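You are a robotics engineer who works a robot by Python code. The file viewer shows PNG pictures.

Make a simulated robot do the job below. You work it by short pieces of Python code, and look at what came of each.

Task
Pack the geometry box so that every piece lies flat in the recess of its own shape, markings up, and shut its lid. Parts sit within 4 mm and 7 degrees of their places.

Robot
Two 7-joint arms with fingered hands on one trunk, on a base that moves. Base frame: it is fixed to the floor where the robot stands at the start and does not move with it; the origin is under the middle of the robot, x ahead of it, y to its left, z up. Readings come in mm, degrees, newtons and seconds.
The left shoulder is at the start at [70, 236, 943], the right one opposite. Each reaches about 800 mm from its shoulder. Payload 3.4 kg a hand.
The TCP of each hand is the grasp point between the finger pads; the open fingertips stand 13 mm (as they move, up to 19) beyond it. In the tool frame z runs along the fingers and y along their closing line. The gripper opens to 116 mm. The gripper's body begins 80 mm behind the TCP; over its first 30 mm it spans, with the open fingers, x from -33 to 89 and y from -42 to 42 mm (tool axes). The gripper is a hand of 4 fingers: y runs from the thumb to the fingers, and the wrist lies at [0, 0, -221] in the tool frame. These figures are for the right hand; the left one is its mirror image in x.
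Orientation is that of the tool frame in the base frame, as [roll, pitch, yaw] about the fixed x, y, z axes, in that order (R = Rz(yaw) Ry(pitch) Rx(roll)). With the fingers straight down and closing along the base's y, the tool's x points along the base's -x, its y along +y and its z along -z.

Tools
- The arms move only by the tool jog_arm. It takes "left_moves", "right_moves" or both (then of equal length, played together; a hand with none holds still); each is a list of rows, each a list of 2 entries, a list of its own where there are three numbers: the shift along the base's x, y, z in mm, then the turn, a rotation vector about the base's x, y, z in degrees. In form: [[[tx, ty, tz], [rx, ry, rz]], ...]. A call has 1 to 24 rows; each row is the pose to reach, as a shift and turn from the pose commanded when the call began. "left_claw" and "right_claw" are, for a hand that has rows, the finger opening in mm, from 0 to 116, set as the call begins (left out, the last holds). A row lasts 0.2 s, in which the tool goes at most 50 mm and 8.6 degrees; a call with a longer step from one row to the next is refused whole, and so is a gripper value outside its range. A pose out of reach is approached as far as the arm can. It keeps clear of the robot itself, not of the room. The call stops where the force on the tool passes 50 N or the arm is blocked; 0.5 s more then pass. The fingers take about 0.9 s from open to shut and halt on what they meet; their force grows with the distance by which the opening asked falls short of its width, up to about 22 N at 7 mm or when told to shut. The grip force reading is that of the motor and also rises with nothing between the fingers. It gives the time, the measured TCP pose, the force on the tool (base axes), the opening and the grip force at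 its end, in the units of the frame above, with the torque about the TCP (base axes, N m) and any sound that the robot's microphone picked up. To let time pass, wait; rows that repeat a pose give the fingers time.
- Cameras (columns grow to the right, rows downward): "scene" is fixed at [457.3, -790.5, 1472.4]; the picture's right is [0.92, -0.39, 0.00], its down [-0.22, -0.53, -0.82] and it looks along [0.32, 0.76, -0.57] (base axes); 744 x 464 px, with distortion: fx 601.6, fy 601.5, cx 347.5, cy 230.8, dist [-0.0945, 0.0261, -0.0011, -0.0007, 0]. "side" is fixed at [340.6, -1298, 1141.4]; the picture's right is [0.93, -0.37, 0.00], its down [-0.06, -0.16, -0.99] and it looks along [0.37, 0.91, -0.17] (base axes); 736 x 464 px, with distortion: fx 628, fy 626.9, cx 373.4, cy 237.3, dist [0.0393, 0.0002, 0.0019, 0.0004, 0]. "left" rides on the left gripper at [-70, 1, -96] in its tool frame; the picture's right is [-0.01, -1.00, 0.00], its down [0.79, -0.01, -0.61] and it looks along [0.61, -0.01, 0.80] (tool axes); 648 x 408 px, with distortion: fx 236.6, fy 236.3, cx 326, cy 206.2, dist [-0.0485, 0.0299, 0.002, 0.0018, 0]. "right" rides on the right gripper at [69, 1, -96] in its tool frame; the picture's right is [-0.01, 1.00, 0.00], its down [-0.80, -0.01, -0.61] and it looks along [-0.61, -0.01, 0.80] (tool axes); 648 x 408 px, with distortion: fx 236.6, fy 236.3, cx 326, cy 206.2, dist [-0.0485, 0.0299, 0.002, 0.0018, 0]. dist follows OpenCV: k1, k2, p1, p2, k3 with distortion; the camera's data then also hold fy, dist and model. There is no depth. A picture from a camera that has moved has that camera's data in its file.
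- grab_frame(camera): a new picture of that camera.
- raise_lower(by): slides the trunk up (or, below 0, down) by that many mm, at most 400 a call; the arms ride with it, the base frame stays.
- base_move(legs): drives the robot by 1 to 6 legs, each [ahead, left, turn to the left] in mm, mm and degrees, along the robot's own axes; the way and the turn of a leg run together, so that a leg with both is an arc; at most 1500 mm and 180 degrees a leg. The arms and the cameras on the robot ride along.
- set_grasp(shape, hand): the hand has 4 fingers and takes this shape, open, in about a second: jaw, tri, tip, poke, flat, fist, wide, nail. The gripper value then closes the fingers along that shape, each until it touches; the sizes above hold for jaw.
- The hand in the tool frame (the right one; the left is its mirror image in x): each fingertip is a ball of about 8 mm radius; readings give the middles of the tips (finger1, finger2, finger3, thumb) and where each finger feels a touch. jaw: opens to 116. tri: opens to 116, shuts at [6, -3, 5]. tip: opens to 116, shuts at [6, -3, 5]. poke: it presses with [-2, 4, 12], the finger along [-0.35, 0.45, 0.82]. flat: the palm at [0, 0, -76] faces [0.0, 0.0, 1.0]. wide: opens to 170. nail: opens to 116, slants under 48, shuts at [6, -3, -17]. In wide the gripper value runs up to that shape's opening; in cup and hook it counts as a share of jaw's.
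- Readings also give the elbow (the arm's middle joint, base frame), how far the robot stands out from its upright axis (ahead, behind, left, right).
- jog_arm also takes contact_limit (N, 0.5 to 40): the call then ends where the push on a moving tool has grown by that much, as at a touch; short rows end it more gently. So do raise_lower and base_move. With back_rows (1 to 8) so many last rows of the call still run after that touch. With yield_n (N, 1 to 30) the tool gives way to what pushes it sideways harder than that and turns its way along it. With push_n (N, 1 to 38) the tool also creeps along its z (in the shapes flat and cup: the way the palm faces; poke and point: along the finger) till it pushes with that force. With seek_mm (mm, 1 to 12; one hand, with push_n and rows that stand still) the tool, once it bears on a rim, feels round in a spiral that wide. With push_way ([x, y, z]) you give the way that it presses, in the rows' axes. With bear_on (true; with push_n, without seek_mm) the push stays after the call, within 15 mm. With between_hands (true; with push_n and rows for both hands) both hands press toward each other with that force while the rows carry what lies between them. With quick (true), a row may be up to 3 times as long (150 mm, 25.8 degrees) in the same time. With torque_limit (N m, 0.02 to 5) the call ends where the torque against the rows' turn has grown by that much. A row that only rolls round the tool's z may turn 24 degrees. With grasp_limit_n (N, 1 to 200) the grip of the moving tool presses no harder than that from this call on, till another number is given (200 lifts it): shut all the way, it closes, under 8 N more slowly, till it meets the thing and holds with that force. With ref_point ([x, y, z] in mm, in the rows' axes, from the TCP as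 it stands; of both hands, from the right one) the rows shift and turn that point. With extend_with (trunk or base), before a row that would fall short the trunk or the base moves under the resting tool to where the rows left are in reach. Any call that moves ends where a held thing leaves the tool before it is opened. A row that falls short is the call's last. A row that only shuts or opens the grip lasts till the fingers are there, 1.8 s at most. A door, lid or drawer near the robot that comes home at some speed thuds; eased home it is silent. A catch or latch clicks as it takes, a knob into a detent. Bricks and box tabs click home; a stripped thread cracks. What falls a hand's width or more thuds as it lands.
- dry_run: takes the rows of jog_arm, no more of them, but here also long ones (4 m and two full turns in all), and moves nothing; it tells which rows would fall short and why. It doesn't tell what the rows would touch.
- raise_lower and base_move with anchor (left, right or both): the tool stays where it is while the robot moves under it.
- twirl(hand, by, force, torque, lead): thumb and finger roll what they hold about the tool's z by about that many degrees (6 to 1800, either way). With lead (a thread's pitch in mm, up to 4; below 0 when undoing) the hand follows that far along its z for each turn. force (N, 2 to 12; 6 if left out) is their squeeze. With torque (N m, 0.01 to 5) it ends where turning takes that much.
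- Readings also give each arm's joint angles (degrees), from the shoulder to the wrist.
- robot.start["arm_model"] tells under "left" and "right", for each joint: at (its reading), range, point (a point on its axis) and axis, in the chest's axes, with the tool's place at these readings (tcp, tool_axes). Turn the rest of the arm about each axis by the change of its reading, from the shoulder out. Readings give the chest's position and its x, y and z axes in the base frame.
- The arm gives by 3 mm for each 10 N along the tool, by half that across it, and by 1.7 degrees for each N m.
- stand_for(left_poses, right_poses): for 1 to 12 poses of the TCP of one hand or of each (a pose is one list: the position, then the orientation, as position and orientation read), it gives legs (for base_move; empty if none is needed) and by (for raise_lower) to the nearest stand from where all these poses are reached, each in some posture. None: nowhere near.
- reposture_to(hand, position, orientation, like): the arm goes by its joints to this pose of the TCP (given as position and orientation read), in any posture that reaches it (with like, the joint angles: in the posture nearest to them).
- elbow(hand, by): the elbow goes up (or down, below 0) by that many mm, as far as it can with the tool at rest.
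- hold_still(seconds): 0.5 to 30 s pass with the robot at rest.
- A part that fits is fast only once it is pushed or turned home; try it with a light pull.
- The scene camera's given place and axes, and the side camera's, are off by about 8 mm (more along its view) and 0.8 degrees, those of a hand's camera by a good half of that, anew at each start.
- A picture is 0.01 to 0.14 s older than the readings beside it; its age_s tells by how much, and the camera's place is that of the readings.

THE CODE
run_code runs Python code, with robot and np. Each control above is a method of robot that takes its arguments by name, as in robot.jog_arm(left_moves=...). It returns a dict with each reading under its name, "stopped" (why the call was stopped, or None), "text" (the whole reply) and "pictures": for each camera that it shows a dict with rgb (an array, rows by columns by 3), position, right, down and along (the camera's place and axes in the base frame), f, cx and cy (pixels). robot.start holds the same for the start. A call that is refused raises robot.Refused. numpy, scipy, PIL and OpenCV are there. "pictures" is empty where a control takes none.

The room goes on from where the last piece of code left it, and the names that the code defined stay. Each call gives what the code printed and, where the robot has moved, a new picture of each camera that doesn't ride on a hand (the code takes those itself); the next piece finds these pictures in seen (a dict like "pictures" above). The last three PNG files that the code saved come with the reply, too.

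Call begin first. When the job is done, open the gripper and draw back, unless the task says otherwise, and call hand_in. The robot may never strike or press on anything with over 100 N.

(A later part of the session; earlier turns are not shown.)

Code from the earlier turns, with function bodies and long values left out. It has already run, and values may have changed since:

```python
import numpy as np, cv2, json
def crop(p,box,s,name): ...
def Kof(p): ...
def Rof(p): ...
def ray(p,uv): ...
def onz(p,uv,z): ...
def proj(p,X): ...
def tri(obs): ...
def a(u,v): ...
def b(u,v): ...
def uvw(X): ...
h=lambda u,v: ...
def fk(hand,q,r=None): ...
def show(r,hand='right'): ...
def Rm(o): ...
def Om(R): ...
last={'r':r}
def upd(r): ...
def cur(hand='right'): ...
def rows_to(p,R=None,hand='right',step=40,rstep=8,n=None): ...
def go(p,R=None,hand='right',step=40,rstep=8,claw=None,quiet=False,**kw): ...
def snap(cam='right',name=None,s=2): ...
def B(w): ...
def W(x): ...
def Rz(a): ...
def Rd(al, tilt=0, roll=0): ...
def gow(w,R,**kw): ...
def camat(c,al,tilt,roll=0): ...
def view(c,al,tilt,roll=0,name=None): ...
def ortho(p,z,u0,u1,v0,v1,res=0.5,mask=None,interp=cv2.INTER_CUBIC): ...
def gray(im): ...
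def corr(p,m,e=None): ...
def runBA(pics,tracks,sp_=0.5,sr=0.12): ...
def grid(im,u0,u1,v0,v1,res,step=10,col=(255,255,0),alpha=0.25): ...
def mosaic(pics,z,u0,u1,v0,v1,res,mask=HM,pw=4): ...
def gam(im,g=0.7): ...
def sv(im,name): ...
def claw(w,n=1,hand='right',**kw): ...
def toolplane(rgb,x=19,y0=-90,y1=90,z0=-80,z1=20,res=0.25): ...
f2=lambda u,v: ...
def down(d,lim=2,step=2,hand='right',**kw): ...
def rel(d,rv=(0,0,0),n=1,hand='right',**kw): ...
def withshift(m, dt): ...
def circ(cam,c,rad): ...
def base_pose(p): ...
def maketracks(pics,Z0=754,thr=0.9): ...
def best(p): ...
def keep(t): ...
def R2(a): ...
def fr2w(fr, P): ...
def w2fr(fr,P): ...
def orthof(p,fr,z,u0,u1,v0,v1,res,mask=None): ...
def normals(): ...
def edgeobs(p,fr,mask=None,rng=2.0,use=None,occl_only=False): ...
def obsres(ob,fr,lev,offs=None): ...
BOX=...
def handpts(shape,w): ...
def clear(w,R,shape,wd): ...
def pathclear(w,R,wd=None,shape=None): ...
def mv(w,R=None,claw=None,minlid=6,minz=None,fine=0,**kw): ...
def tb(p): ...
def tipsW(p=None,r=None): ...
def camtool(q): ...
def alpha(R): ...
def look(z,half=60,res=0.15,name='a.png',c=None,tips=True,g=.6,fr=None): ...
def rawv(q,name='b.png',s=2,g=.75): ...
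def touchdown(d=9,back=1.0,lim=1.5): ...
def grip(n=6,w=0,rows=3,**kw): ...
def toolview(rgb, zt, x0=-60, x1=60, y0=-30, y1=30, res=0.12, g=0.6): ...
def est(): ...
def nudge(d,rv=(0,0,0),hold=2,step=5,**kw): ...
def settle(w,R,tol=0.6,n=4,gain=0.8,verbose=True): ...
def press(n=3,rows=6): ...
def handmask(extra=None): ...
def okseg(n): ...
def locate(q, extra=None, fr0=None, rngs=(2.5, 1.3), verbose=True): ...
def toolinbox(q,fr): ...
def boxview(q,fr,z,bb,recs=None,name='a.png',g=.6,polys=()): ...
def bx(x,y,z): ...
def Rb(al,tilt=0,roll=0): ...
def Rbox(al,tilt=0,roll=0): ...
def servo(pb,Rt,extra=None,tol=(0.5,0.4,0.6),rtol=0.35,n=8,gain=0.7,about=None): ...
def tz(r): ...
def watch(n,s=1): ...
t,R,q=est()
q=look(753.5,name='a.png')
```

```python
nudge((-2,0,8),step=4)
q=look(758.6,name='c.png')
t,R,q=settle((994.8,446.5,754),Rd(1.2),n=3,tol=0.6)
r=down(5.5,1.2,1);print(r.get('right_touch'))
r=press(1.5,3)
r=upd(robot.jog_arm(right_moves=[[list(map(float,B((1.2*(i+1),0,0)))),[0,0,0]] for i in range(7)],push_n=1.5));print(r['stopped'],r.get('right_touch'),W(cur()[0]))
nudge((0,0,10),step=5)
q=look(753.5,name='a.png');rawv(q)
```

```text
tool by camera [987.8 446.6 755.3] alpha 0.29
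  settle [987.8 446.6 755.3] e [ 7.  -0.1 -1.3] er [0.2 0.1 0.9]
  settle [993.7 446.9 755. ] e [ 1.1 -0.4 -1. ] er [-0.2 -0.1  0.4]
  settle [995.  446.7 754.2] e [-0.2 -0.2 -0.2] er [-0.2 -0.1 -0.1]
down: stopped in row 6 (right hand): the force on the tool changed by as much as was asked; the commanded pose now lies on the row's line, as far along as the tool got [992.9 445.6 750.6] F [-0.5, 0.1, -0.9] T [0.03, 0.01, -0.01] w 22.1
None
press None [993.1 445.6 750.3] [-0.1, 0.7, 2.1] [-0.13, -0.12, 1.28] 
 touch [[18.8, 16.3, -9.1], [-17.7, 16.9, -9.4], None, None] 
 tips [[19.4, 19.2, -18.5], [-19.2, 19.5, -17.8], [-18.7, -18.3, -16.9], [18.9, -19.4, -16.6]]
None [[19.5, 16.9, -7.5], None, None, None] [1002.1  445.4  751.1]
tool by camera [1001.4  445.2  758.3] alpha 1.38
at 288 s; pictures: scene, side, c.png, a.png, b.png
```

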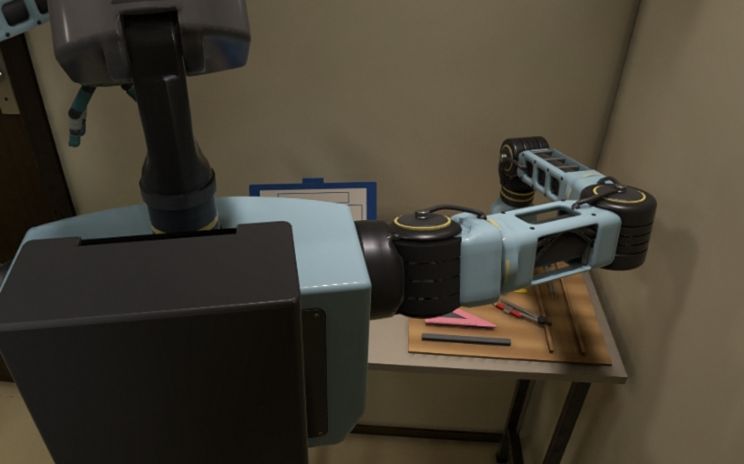

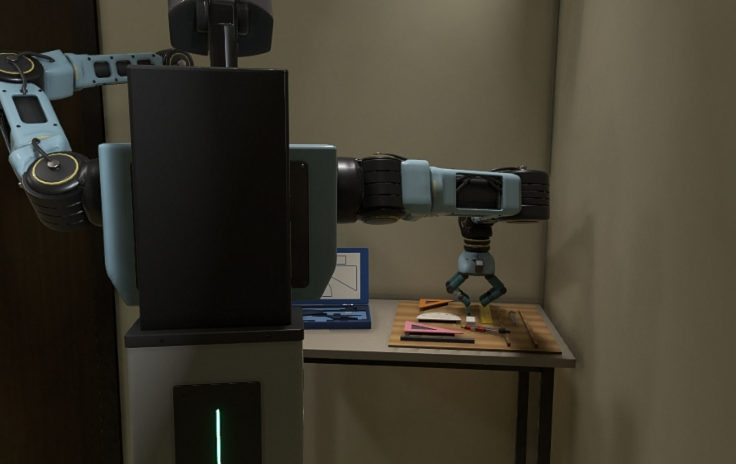

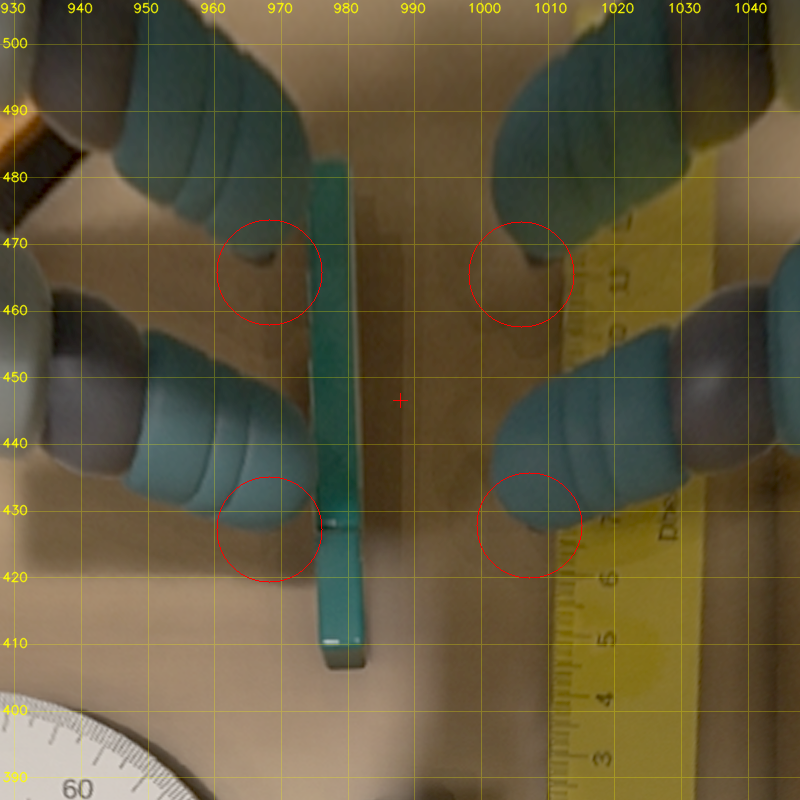

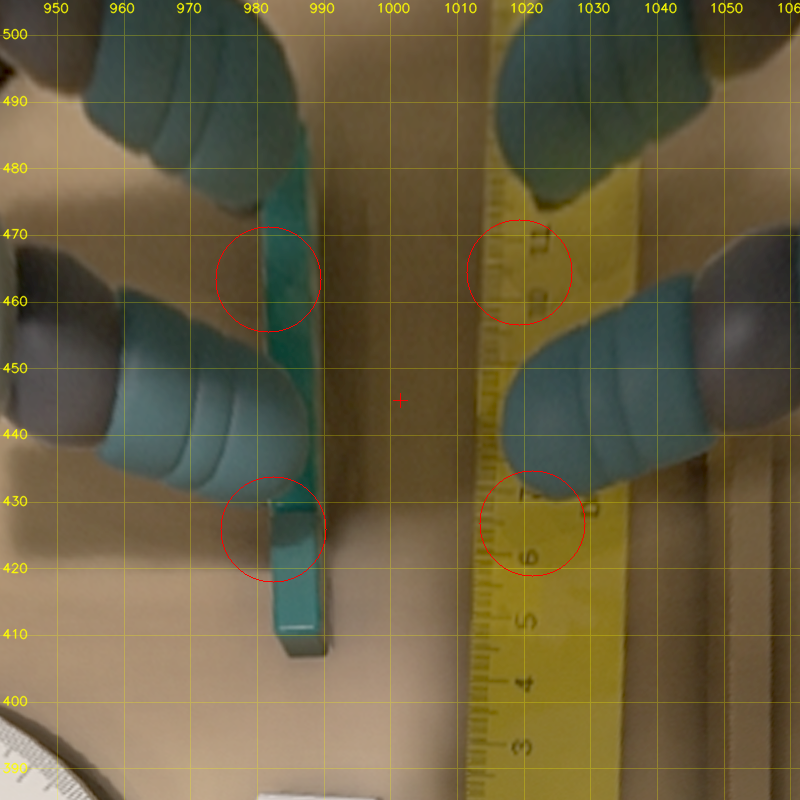

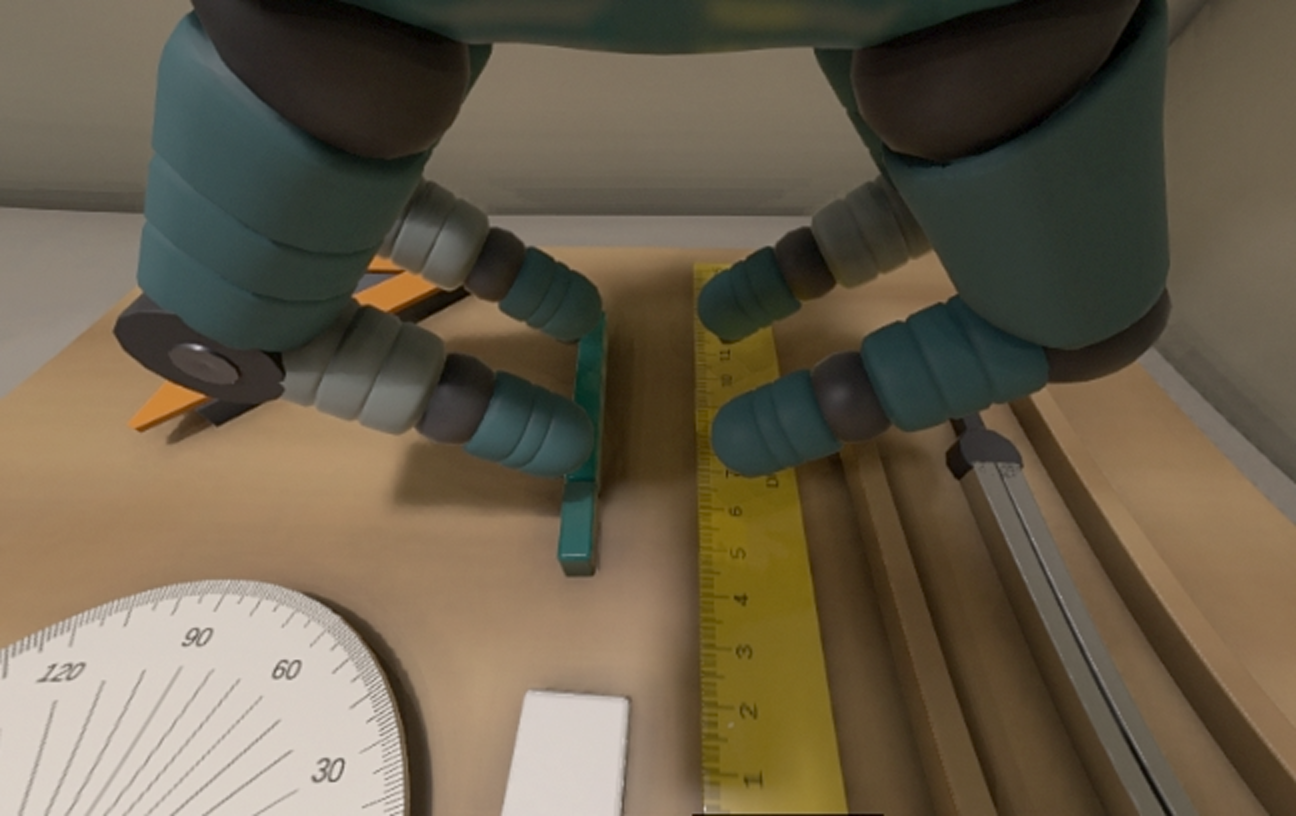

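```python
t,R,q=settle((1001,445.5,752.5),Rd(1.4),n=3,tol=0.6)
r=down(3.5,1.2,1)
r=press(1.5,3)
q=look(758.6,name='c.png',half=45,res=0.1)
```

```text
settle [1001.4  445.2  758.3] e [-0.4  0.3 -5.8] er [-0.1 -0.1  0. ]
  settle [1002.3  445.6  754.2] e [-1.3 -0.1 -1.7] er [-0.2 -0.2  0. ]
  settle [1001.4  445.6  752.5] e [-0.4 -0.1 -0. ] er [0.3 0.2 0.1]
down: None [1001.4  446.4  750.9] F [0.5, -0.2, 0.8] T [0.02, 0.01, 0.01] w 21.6
press None [1001.5  446.1  750.4] [0.0, -0.1, 1.3] [-0.21, 0.05, 0.71] 
 touch [None, [-19.1, 16.7, -7.2], None, None] 
 tips [[19.1, 19.3, -18.2], [-18.6, 19.3, -17.0], [-18.7, -18.3, -16.9], [18.9, -19.4, -16.6]]
tool by camera [1001.5  446.4  750.1] alpha 1.28
at 292 s; pictures: scene, side, c.png
```

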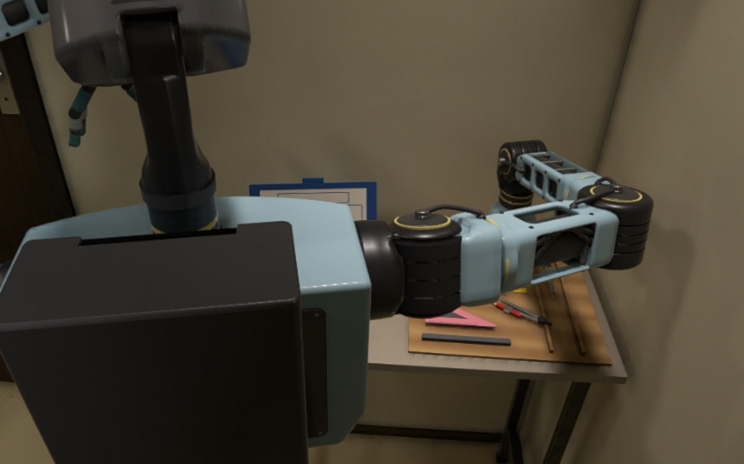

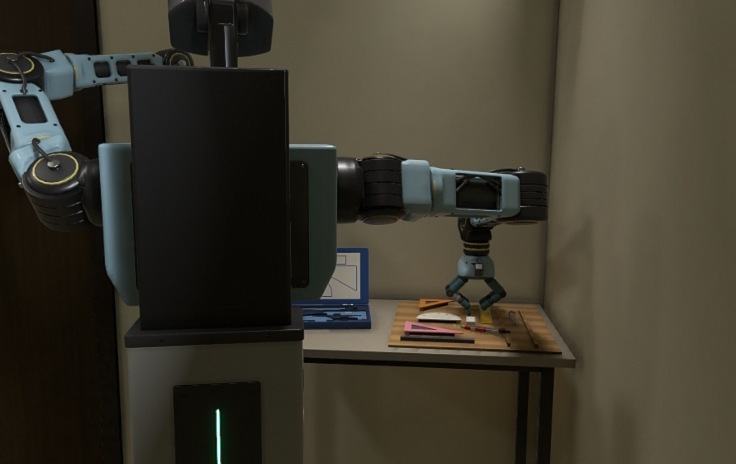

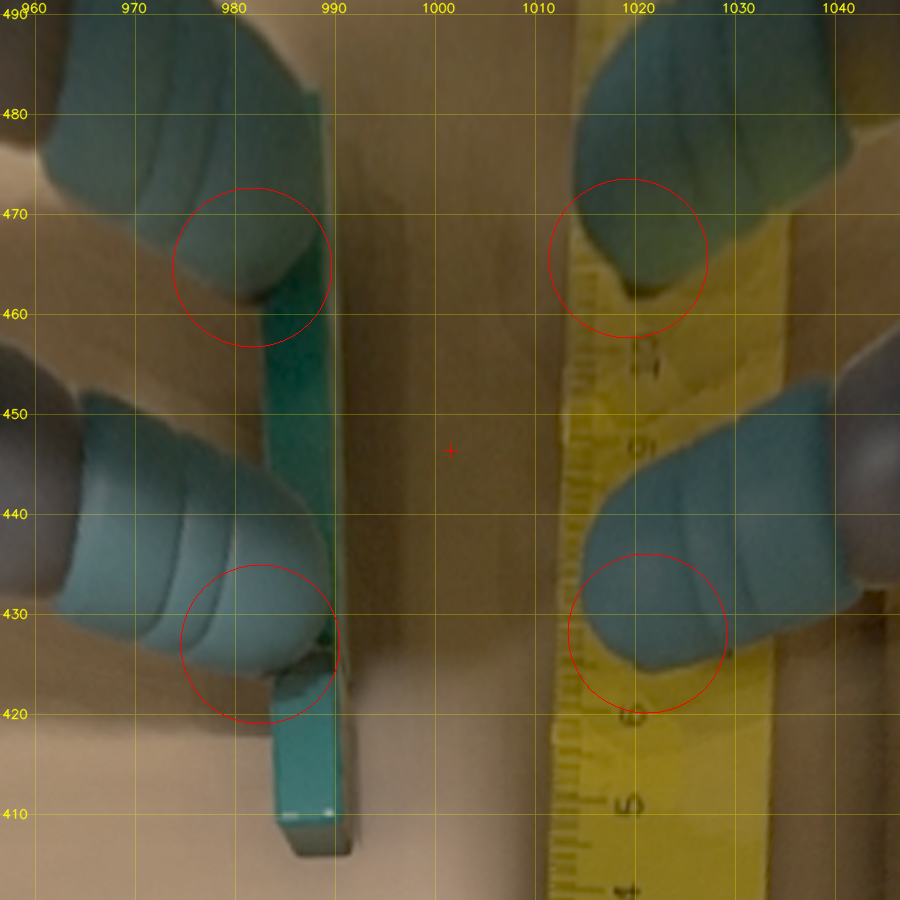

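```python
r=upd(robot.jog_arm(right_moves=[[list(map(float,B((-1.3*(i+1),0,0)))),[0,0,0]] for i in range(8)],push_n=1.5));print(r['stopped'],r.get('right_touch'),W(cur()[0]))
t,R,q0=est();rawv(q0,'c.png')
nudge((0,0,14),step=5)
q=look(753.5,name='a.png');rawv(q)
```

```text
None None [991.3 446.5 748.4]
tool by camera [991.6 446.6 762.4] alpha 1.31
at 295 s; pictures: scene, side, c.png, a.png, b.png
```

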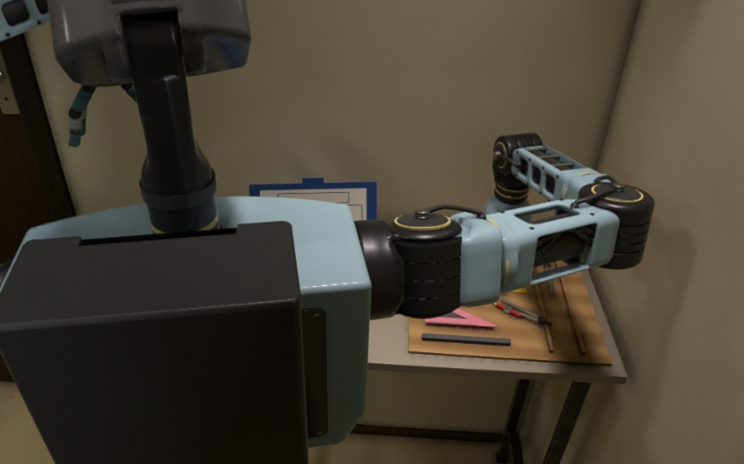

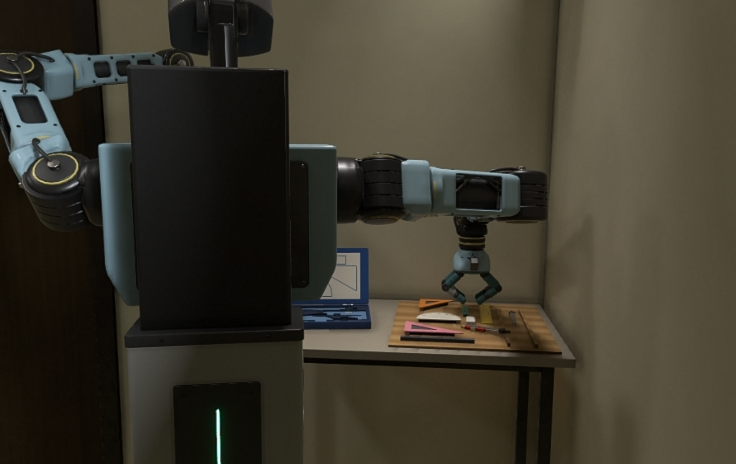

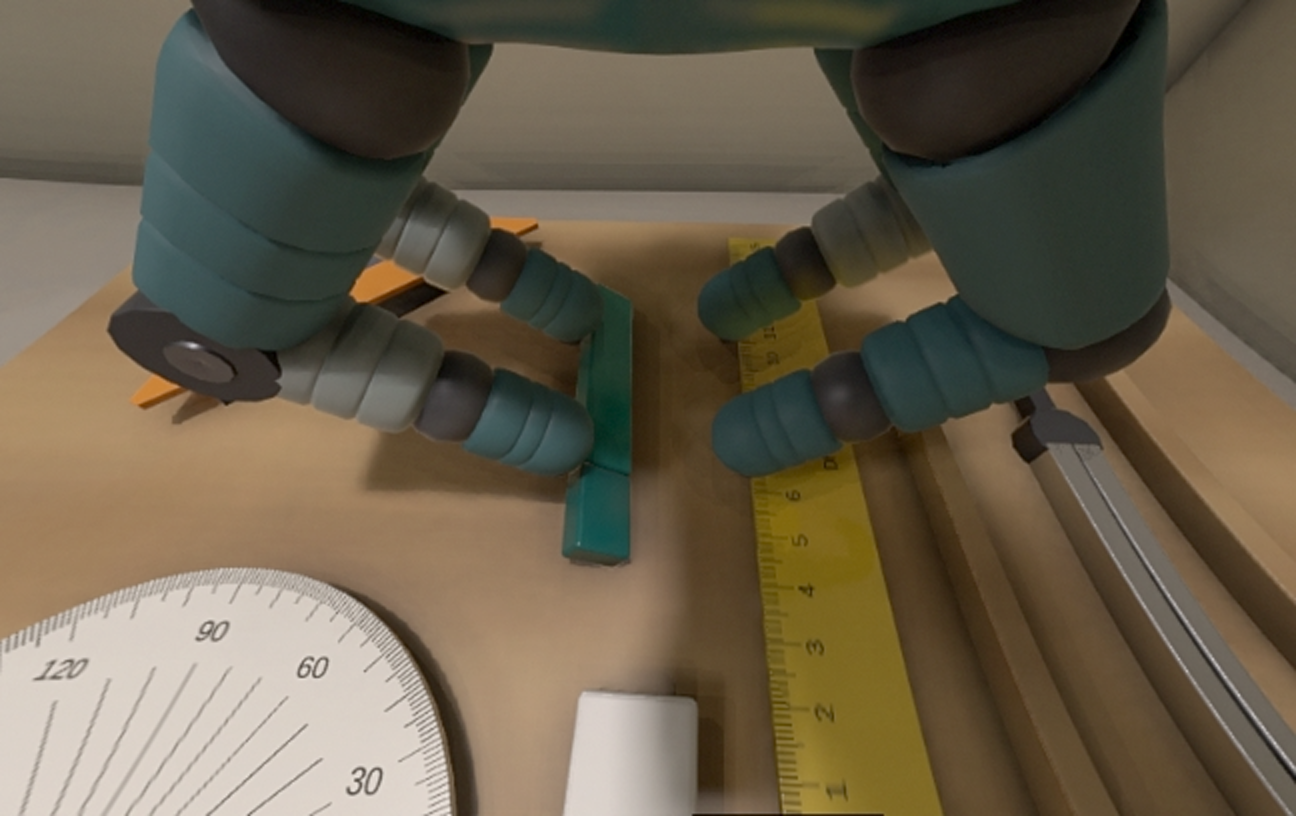

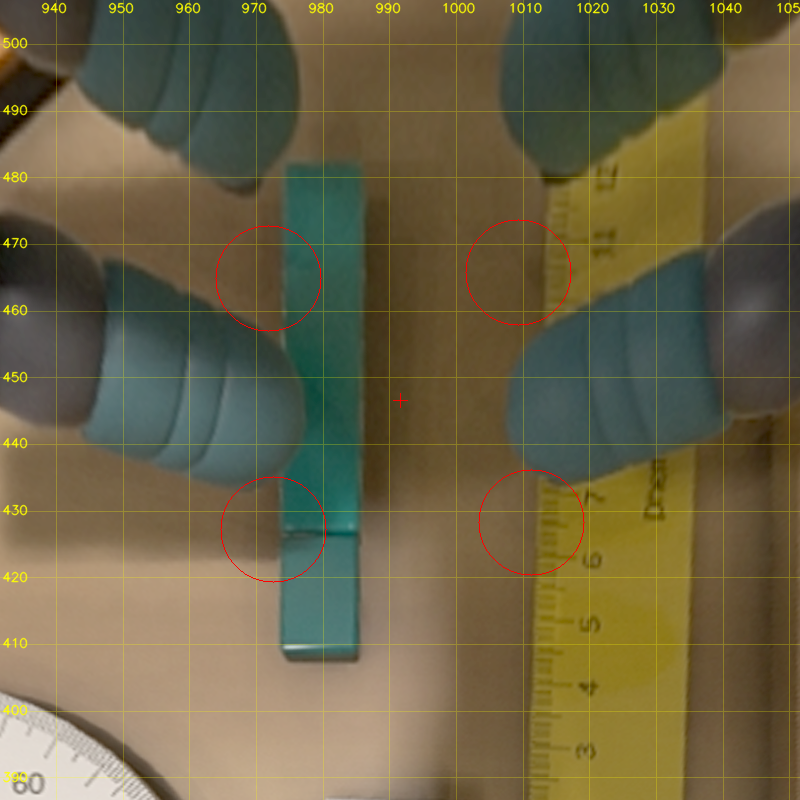

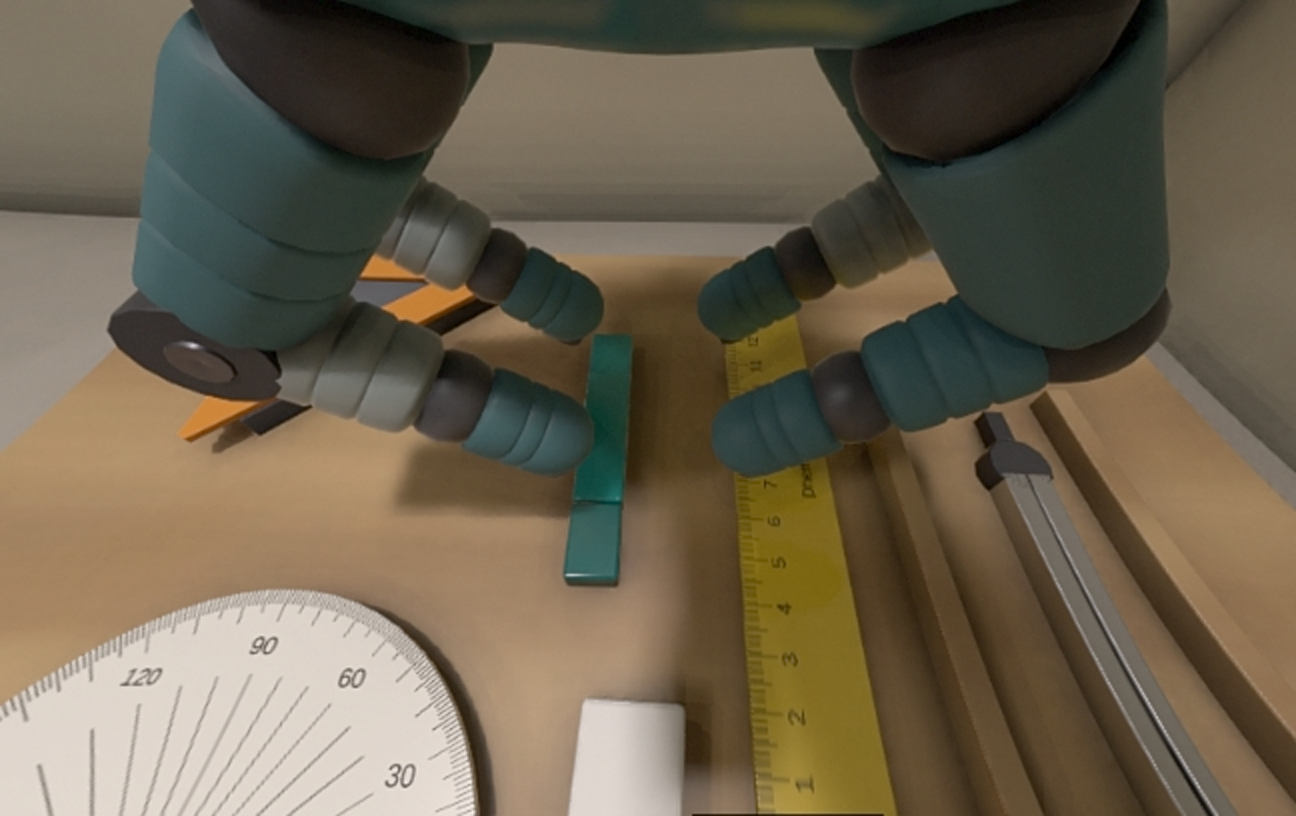

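```python
def nailpick(c,al,w,ztop,push=8,force=22,lift=8,zs=744,tilt=0,roll=0):
    R=Rd(al,tilt,roll)
    mv((c[0],c[1],max(zs+8,752)),R,claw=w,step=8)
    t,R_,q=settle((c[0],c[1],zs),R,n=2,tol=0.9,verbose=False);print(t)
    r=down(t[2]-738.3,2.5,1)
    press(push,8)
    r=grip(force,0,4,push_n=push)
    watch(1)
    g0=best(snap('right'));tg,Rg=camtool(g0);print('tool',tg,alpha(Rg))
    r=rel((0,0,lift),n=2)
    watch(2)
    g1=best(snap('right'));return g0,g1
g0,g1=nailpick((979.8,445.4),-0.6,17,753.5)
r=rel((0,0,5),n=2);watch(1);g2=best(snap('right'))
sv(np.vstack([toolview(g['rgb'],-13,y0=-18,y1=18) for g in(g0,g1,g2)]),'a.png')
```

```text
at [979.2 445.9 751.3] err [-0.6  0.5 -0.7] rot [-0.  -0.   0.2] clr [153.  40. 761.] elb u 1054 q7 111 F [-0.2, -0.4, -0.7] w 16.6
[979.  445.8 744.7]
down: None [979.  445.1 737.3] F [1.0, -0.1, 0.1] T [0.04, 0.03, -0.03] w 17.0
press None [979.  445.2 737.5] [0.8, -1.0, 11.0] [0.01, 0.0, 7.36] 
 touch [[18.8, 14.2, -8.5], [-17.8, 14.1, -7.7], [-19.0, -14.6, -8.0], [19.8, -13.7, -8.4]] 
 tips [[19.2, 16.4, -16.9], [-18.1, 14.7, -17.2], [-18.9, -16.4, -17.3], [18.5, -15.4, -17.2]]
grip None w 7.4 g 22.6 F [-0.2, -0.2, 10.1] [979.8 445.8 738.5] 
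 tips [[18.6, 10.3, -19.8], [-19.7, 8.3, -19.6], [-19.3, -9.1, -20.1], [19.0, -9.2, -19.6]] 
 touch [[18.7, 6.7, -12.1], [-16.5, 5.6, -12.5], [-18.7, -5.2, -12.1], [18.4, -6.6, -12.9]]
  t 304.1 w 7.4 g 22.1 Fz 9.77 z 738.5 [(6.3, -12.6), (5.6, -12.0), (-6.6, -11.9), (-6.0, -13.3)]
tool [978.6 445.6 738.4] -0.5159852520683703
rel: None [979.2 445.1 742. ] F [-0.5, 0.0, 0.4] w 7.0 g 22.2 [[19.7, 6.4, -11.8], [-16.9, 5.5, -11.8], [-17.7, -5.6, -11.9], [18.3, -5.6, -12.2]]
  t 306.0 w 7.0 g 22.2 Fz 0.05 z 742.0 [(6.4, -12.3), (5.1, -11.3), (-5.9, -12.6), (-5.8, -11.7)]
  t 307.0 w 7.0 g 22.1 Fz -0.09 z 741.9 [(5.8, -12.7), (6.3, -12.5), (-6.1, -11.9), (-6.1, -11.6)]
rel: None [979.3 444.1 746.5] F [0.4, 0.7, -0.5] w 7.0 g 21.7 [[19.0, 5.6, -11.5], [-16.8, 6.6, -12.3], [-17.8, -6.4, -12.7], [18.4, -6.0, -11.8]]
  t 308.8 w 7.0 g 21.8 Fz -0.12 z 746.7 [(6.3, -11.9), (6.3, -12.0), (-6.4, -12.1), (-5.8, -12.2)]
at 309 s; pictures: scene, side, a.png
```

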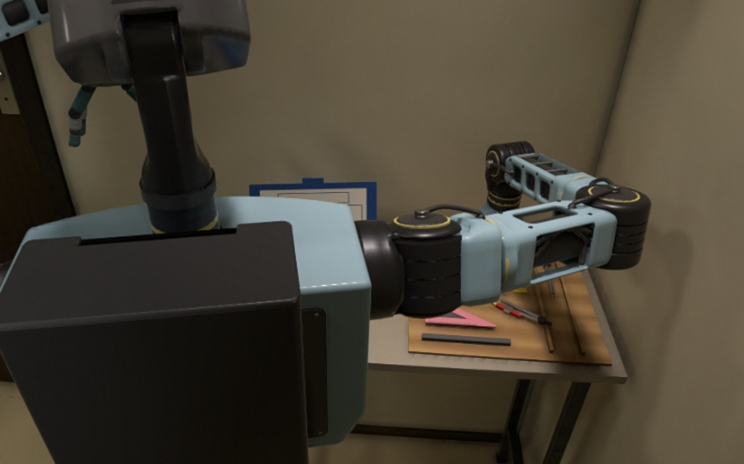

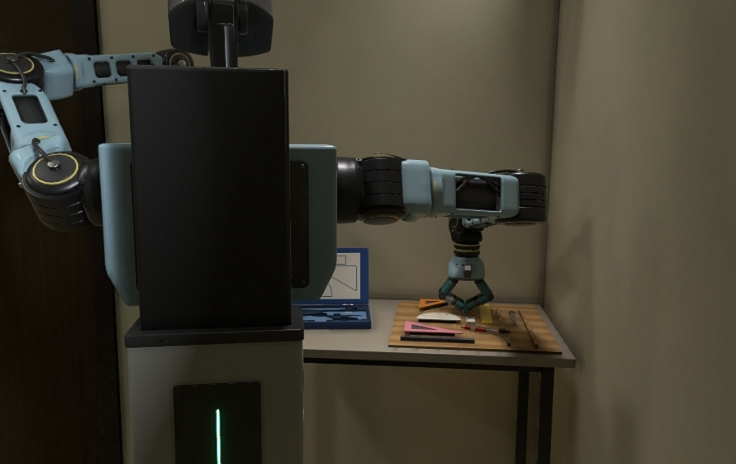

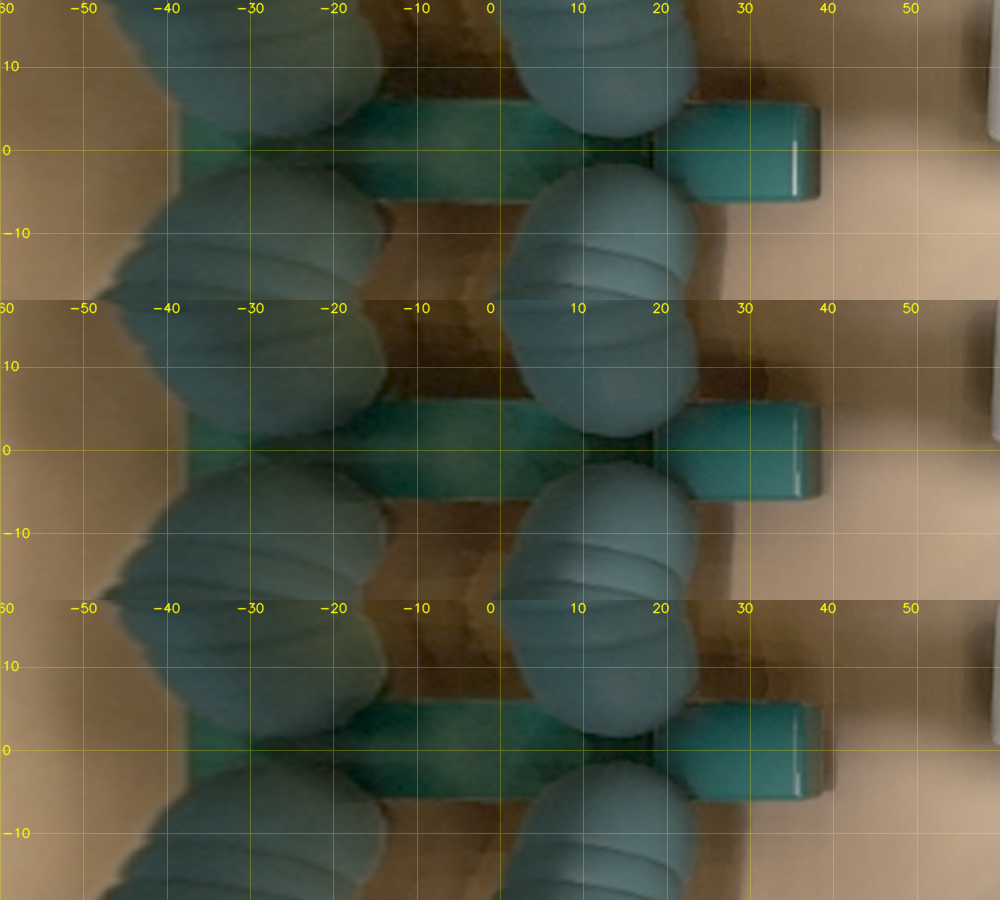

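```python
mv((979,440,778),Rd(0),step=10)
mv((835,330,778),Rb(90),step=18,rstep=7)
mv(bx(61.4,-42,775),Rb(90),step=18)
mv(bx(61.4,-42,758),Rb(90),step=8)
EX=[(x,y,z) for x in(-41,42) for y in(-8,8) for z in(-14,-7)]
q,fr,p_,R_=servo((61.4,-42.0,754),Rbox(90),EX,tol=(.7,.6,1),n=3)
q,fr,p_,R_=servo((61.4,-42.0,751.6),Rbox(90),EX,tol=(.5,.4,.7),rtol=.4,n=6)
boxview(q,fr,p_[2]+14.2,(5,125,-65,-15,0.1),['lead'],name='b.png');print(tz(last['r']))
```

```text
at [979.6 441.5 777. ] err [ 0.6  1.5 -1. ] rot [ 0.1 -0.  -0.4] clr [157.  43. 757.] elb u 1058 q7 112 F [0.5, -0.9, -0.4] w 7.0
at [834.4 328.9 777.8] err [-0.6 -1.1 -0.2] rot [ 0.1 -0.2  0.1] clr [ 85.  46. 787.] elb u 1067 q7 48 F [-0.6, 0.3, 0.0] w 6.7
at [714.2 324.9 776.1] err [-0.4  0.1  1.1] rot [-0.1  0.1  0.3] clr [ 64. 158. 785.] elb u 1004 q7 67 F [-0.1, 0.5, 0.0] w 5.8
at [714.  326.3 758.1] err [-0.6  1.4  0.1] rot [-0.1  0.2  0.3] clr [ 58. 162. 768.] elb u 1001 q7 67 F [1.0, 0.5, -0.6] w 5.9
  box seen at [647.48, 357.55, 8.09] n 25 inl 24 e [0.25, 0.0, 0.02] sd [0.17, 0.22, 0.12]
  servo [ 60.9 -40.7 758.7] e [0.54, -1.35, -4.66] er [0.1, -0.24, -0.28] F [1.0, 0.5, -0.6]
  servo [ 61.2 -42.4 754.7] e [0.16, 0.36, -0.74] er [0.16, 0.26, 0.07] F [-0.5, -0.6, 0.6]
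  box seen at [647.99, 357.21, 7.92] n 22 inl 19 e [-0.1, -0.02, -0.0] sd [0.17, 0.37, 0.18]
  servo [ 61.2 -42.3 754.7] e [0.16, 0.34, -3.13] er [0.16, 0.26, 0.07] F [-0.5, -0.6, 0.6]
  servo [ 62.4 -41.7 751.2] e [-0.97, -0.33, 0.45] er [-0.17, -0.12, 0.08] F [-0.5, -0.7, 0.5]
  servo [ 61.4 -42.4 751.5] e [-0.02, 0.45, 0.15] er [-0.18, -0.12, 0.2] F [-0.8, -0.2, 0.3]
  servo [ 61.4 -42.5 751.5] e [0.01, 0.5, 0.07] er [-0.17, -0.12, 0.19] F [1.2, -0.9, 0.5]
  servo [ 61.2 -41.9 752.7] e [0.21, -0.14, -1.14] er [-0.04, 0.2, -0.21] F [0.5, 1.0, 2.4]
  servo [ 61.2 -41.9 752.6] e [0.17, -0.13, -0.99] er [-0.12, 0.2, -0.21] F [-0.9, 0.7, 4.6]
  servo [ 61.1 -42.  752.4] e [0.3, -0.05, -0.82] er [0.25, 0.09, 0.25] F [-0.4, 0.5, 4.1]
[(4.7, -9.6), None, None, (-7.3, -9.5)]
at 322 s; pictures: scene, side, b.png
```

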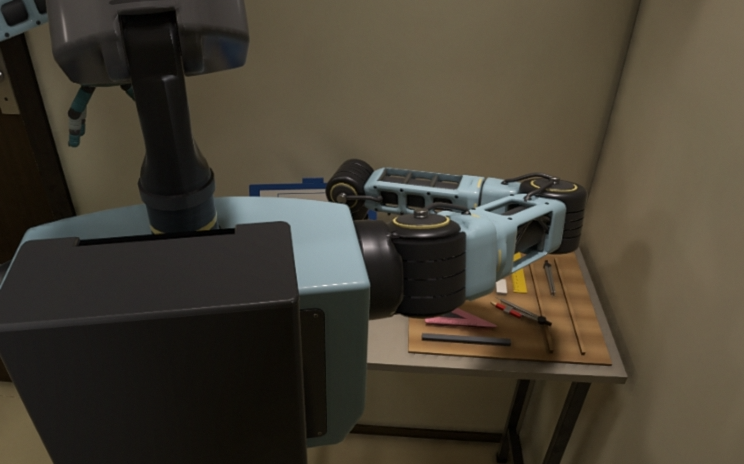

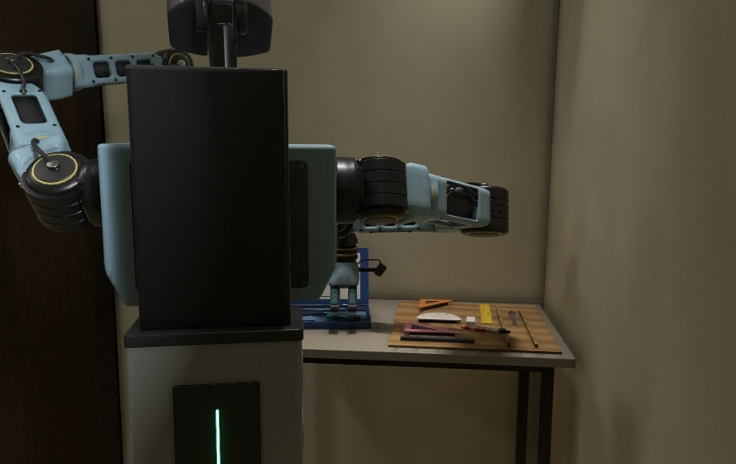

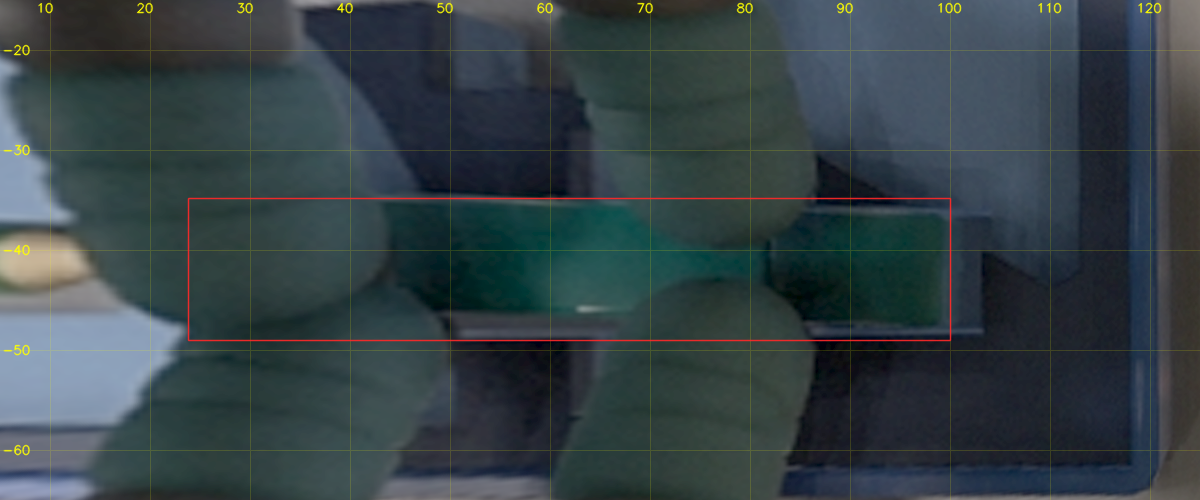

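```python
nudge((0,0,2),hold=1)
a_=2.0;d=np.array([0,-19*np.radians(a_)-0.3,0])
r=nudge(Rz(BOX[2])@d,(0,0,a_),hold=2);print(r['stopped'],r['right_ft_force'],tz(r))
t,R,q=est();q,fr=locate(q,EX);p_,R_=toolinbox(q,fr);print(p_)
boxview(q,fr,763,(5,125,-65,-15,0.1),['lead'],name='a.png');rawv(q)
```

```text
None [-0.5, 0.2, 0.2] [(4.9, -9.8), None, None, (-6.9, -8.9)]
  box seen at [648.16, 357.21, 7.91] n 23 inl 19 e [0.56, 0.0, 0.02] sd [0.17, 0.29, 0.13]
[ 61.5 -42.2 752.6]
at 324 s; pictures: scene, side, a.png, b.png
```

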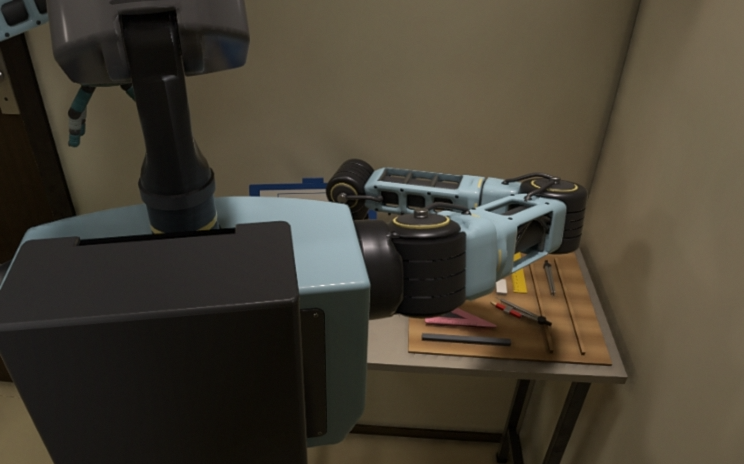

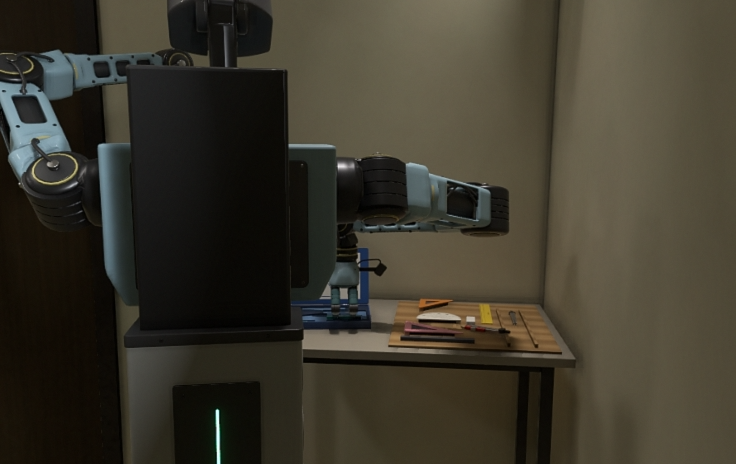

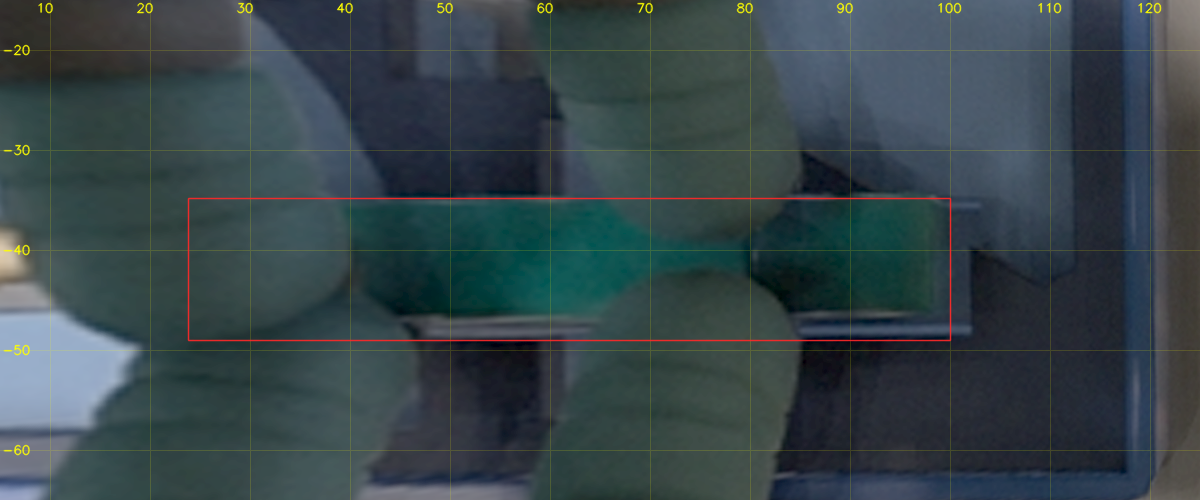

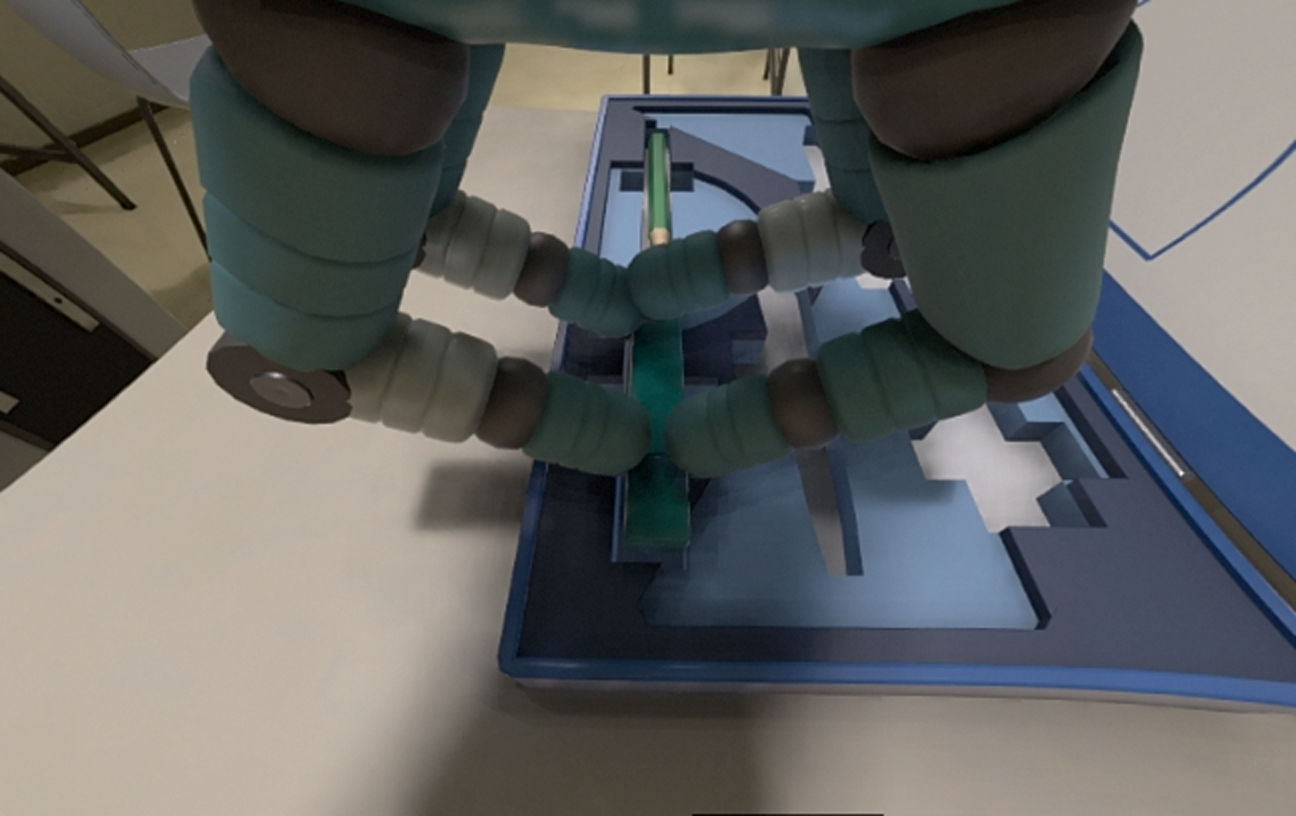

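```python
r=nudge(Rz(BOX[2])@np.array([0,-1.3,0.2]),hold=1);print(r['stopped'],r['right_ft_force'],tz(r))
t,R,q=est();q,fr=locate(q,EX);p_,R_=toolinbox(q,fr);print(p_)
boxview(q,fr,763.5,(5,125,-65,-15,0.1),['lead'],name='a.png');
```

```text
None [-0.3, 0.3, -0.8] [(5.4, -10.4), None, None, (-7.1, -9.0)]
  box seen at [648.07, 357.24, 7.99] n 23 inl 21 e [0.23, -0.01, 0.01] sd [0.17, 0.3, 0.13]
[ 61.6 -43.2 752.6]
at 324 s; pictures: scene, side, a.png
```

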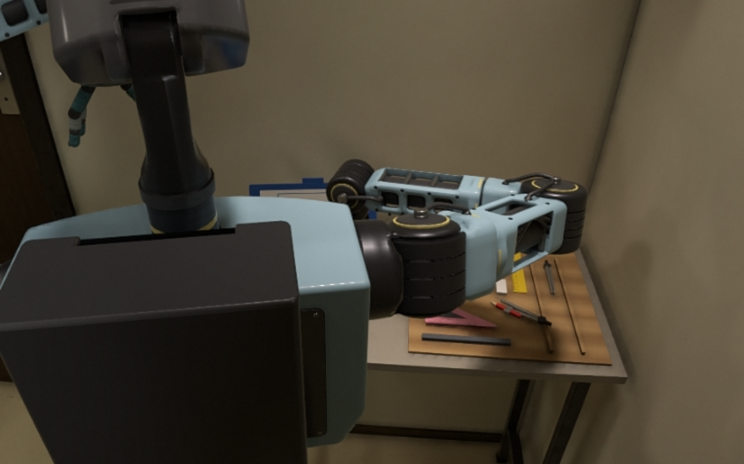

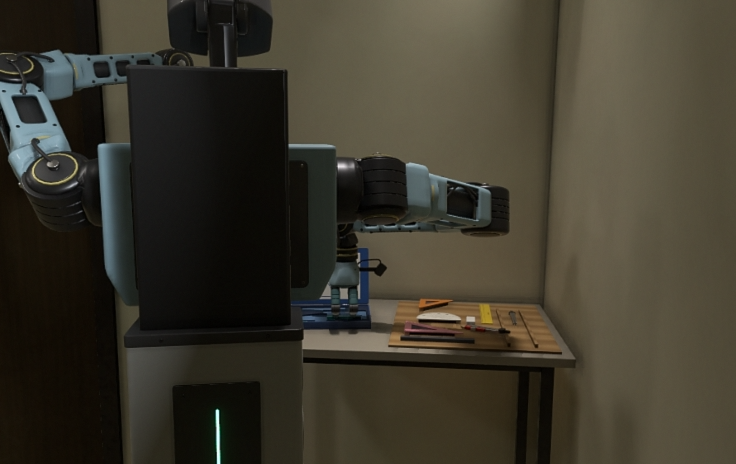

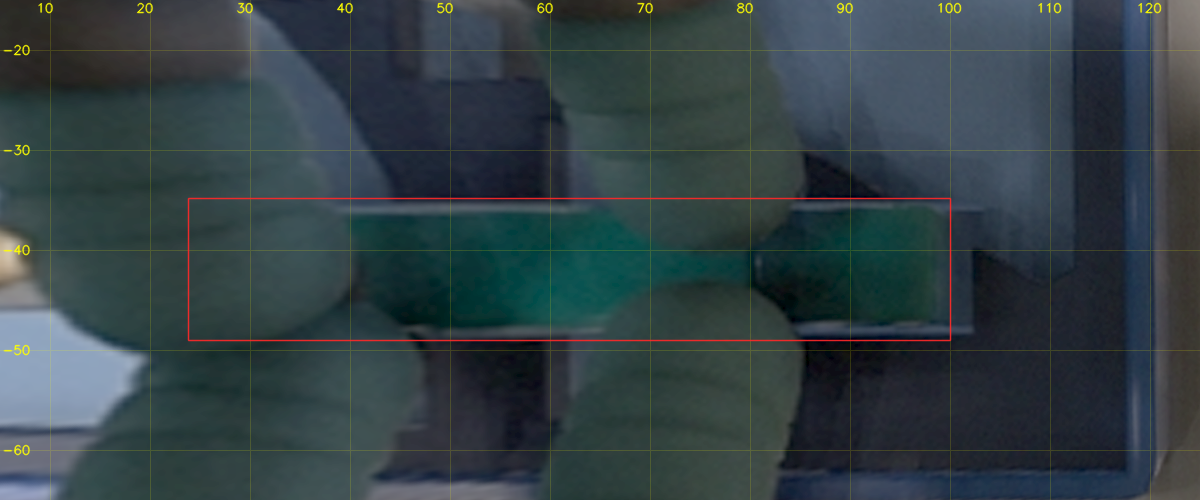

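```python
r=claw(16,3);print(r['right_gripper_width'],r['right_ft_force'],r.get('right_touch'))
rel((0,0,25),n=3)
claw(30,2)
t,R,q=est();q,fr=locate(q)
boxview(q,fr,752.5,(5,125,-70,-10,0.1),['lead'],name='a.png');rawv(q,'c.png')
```

```text
15.9 [-0.2, 0.0, -0.3] None
rel: None [715.3 322.  776.3] F [0.3, -0.5, 0.6] w 15.9 g 0.1 
  box seen at [647.66, 357.84, 8.25] n 39 inl 36 e [1.08, -0.03, 0.01] sd [0.18, 0.2, 0.07]
at 328 s; pictures: scene, side, a.png, c.png
```

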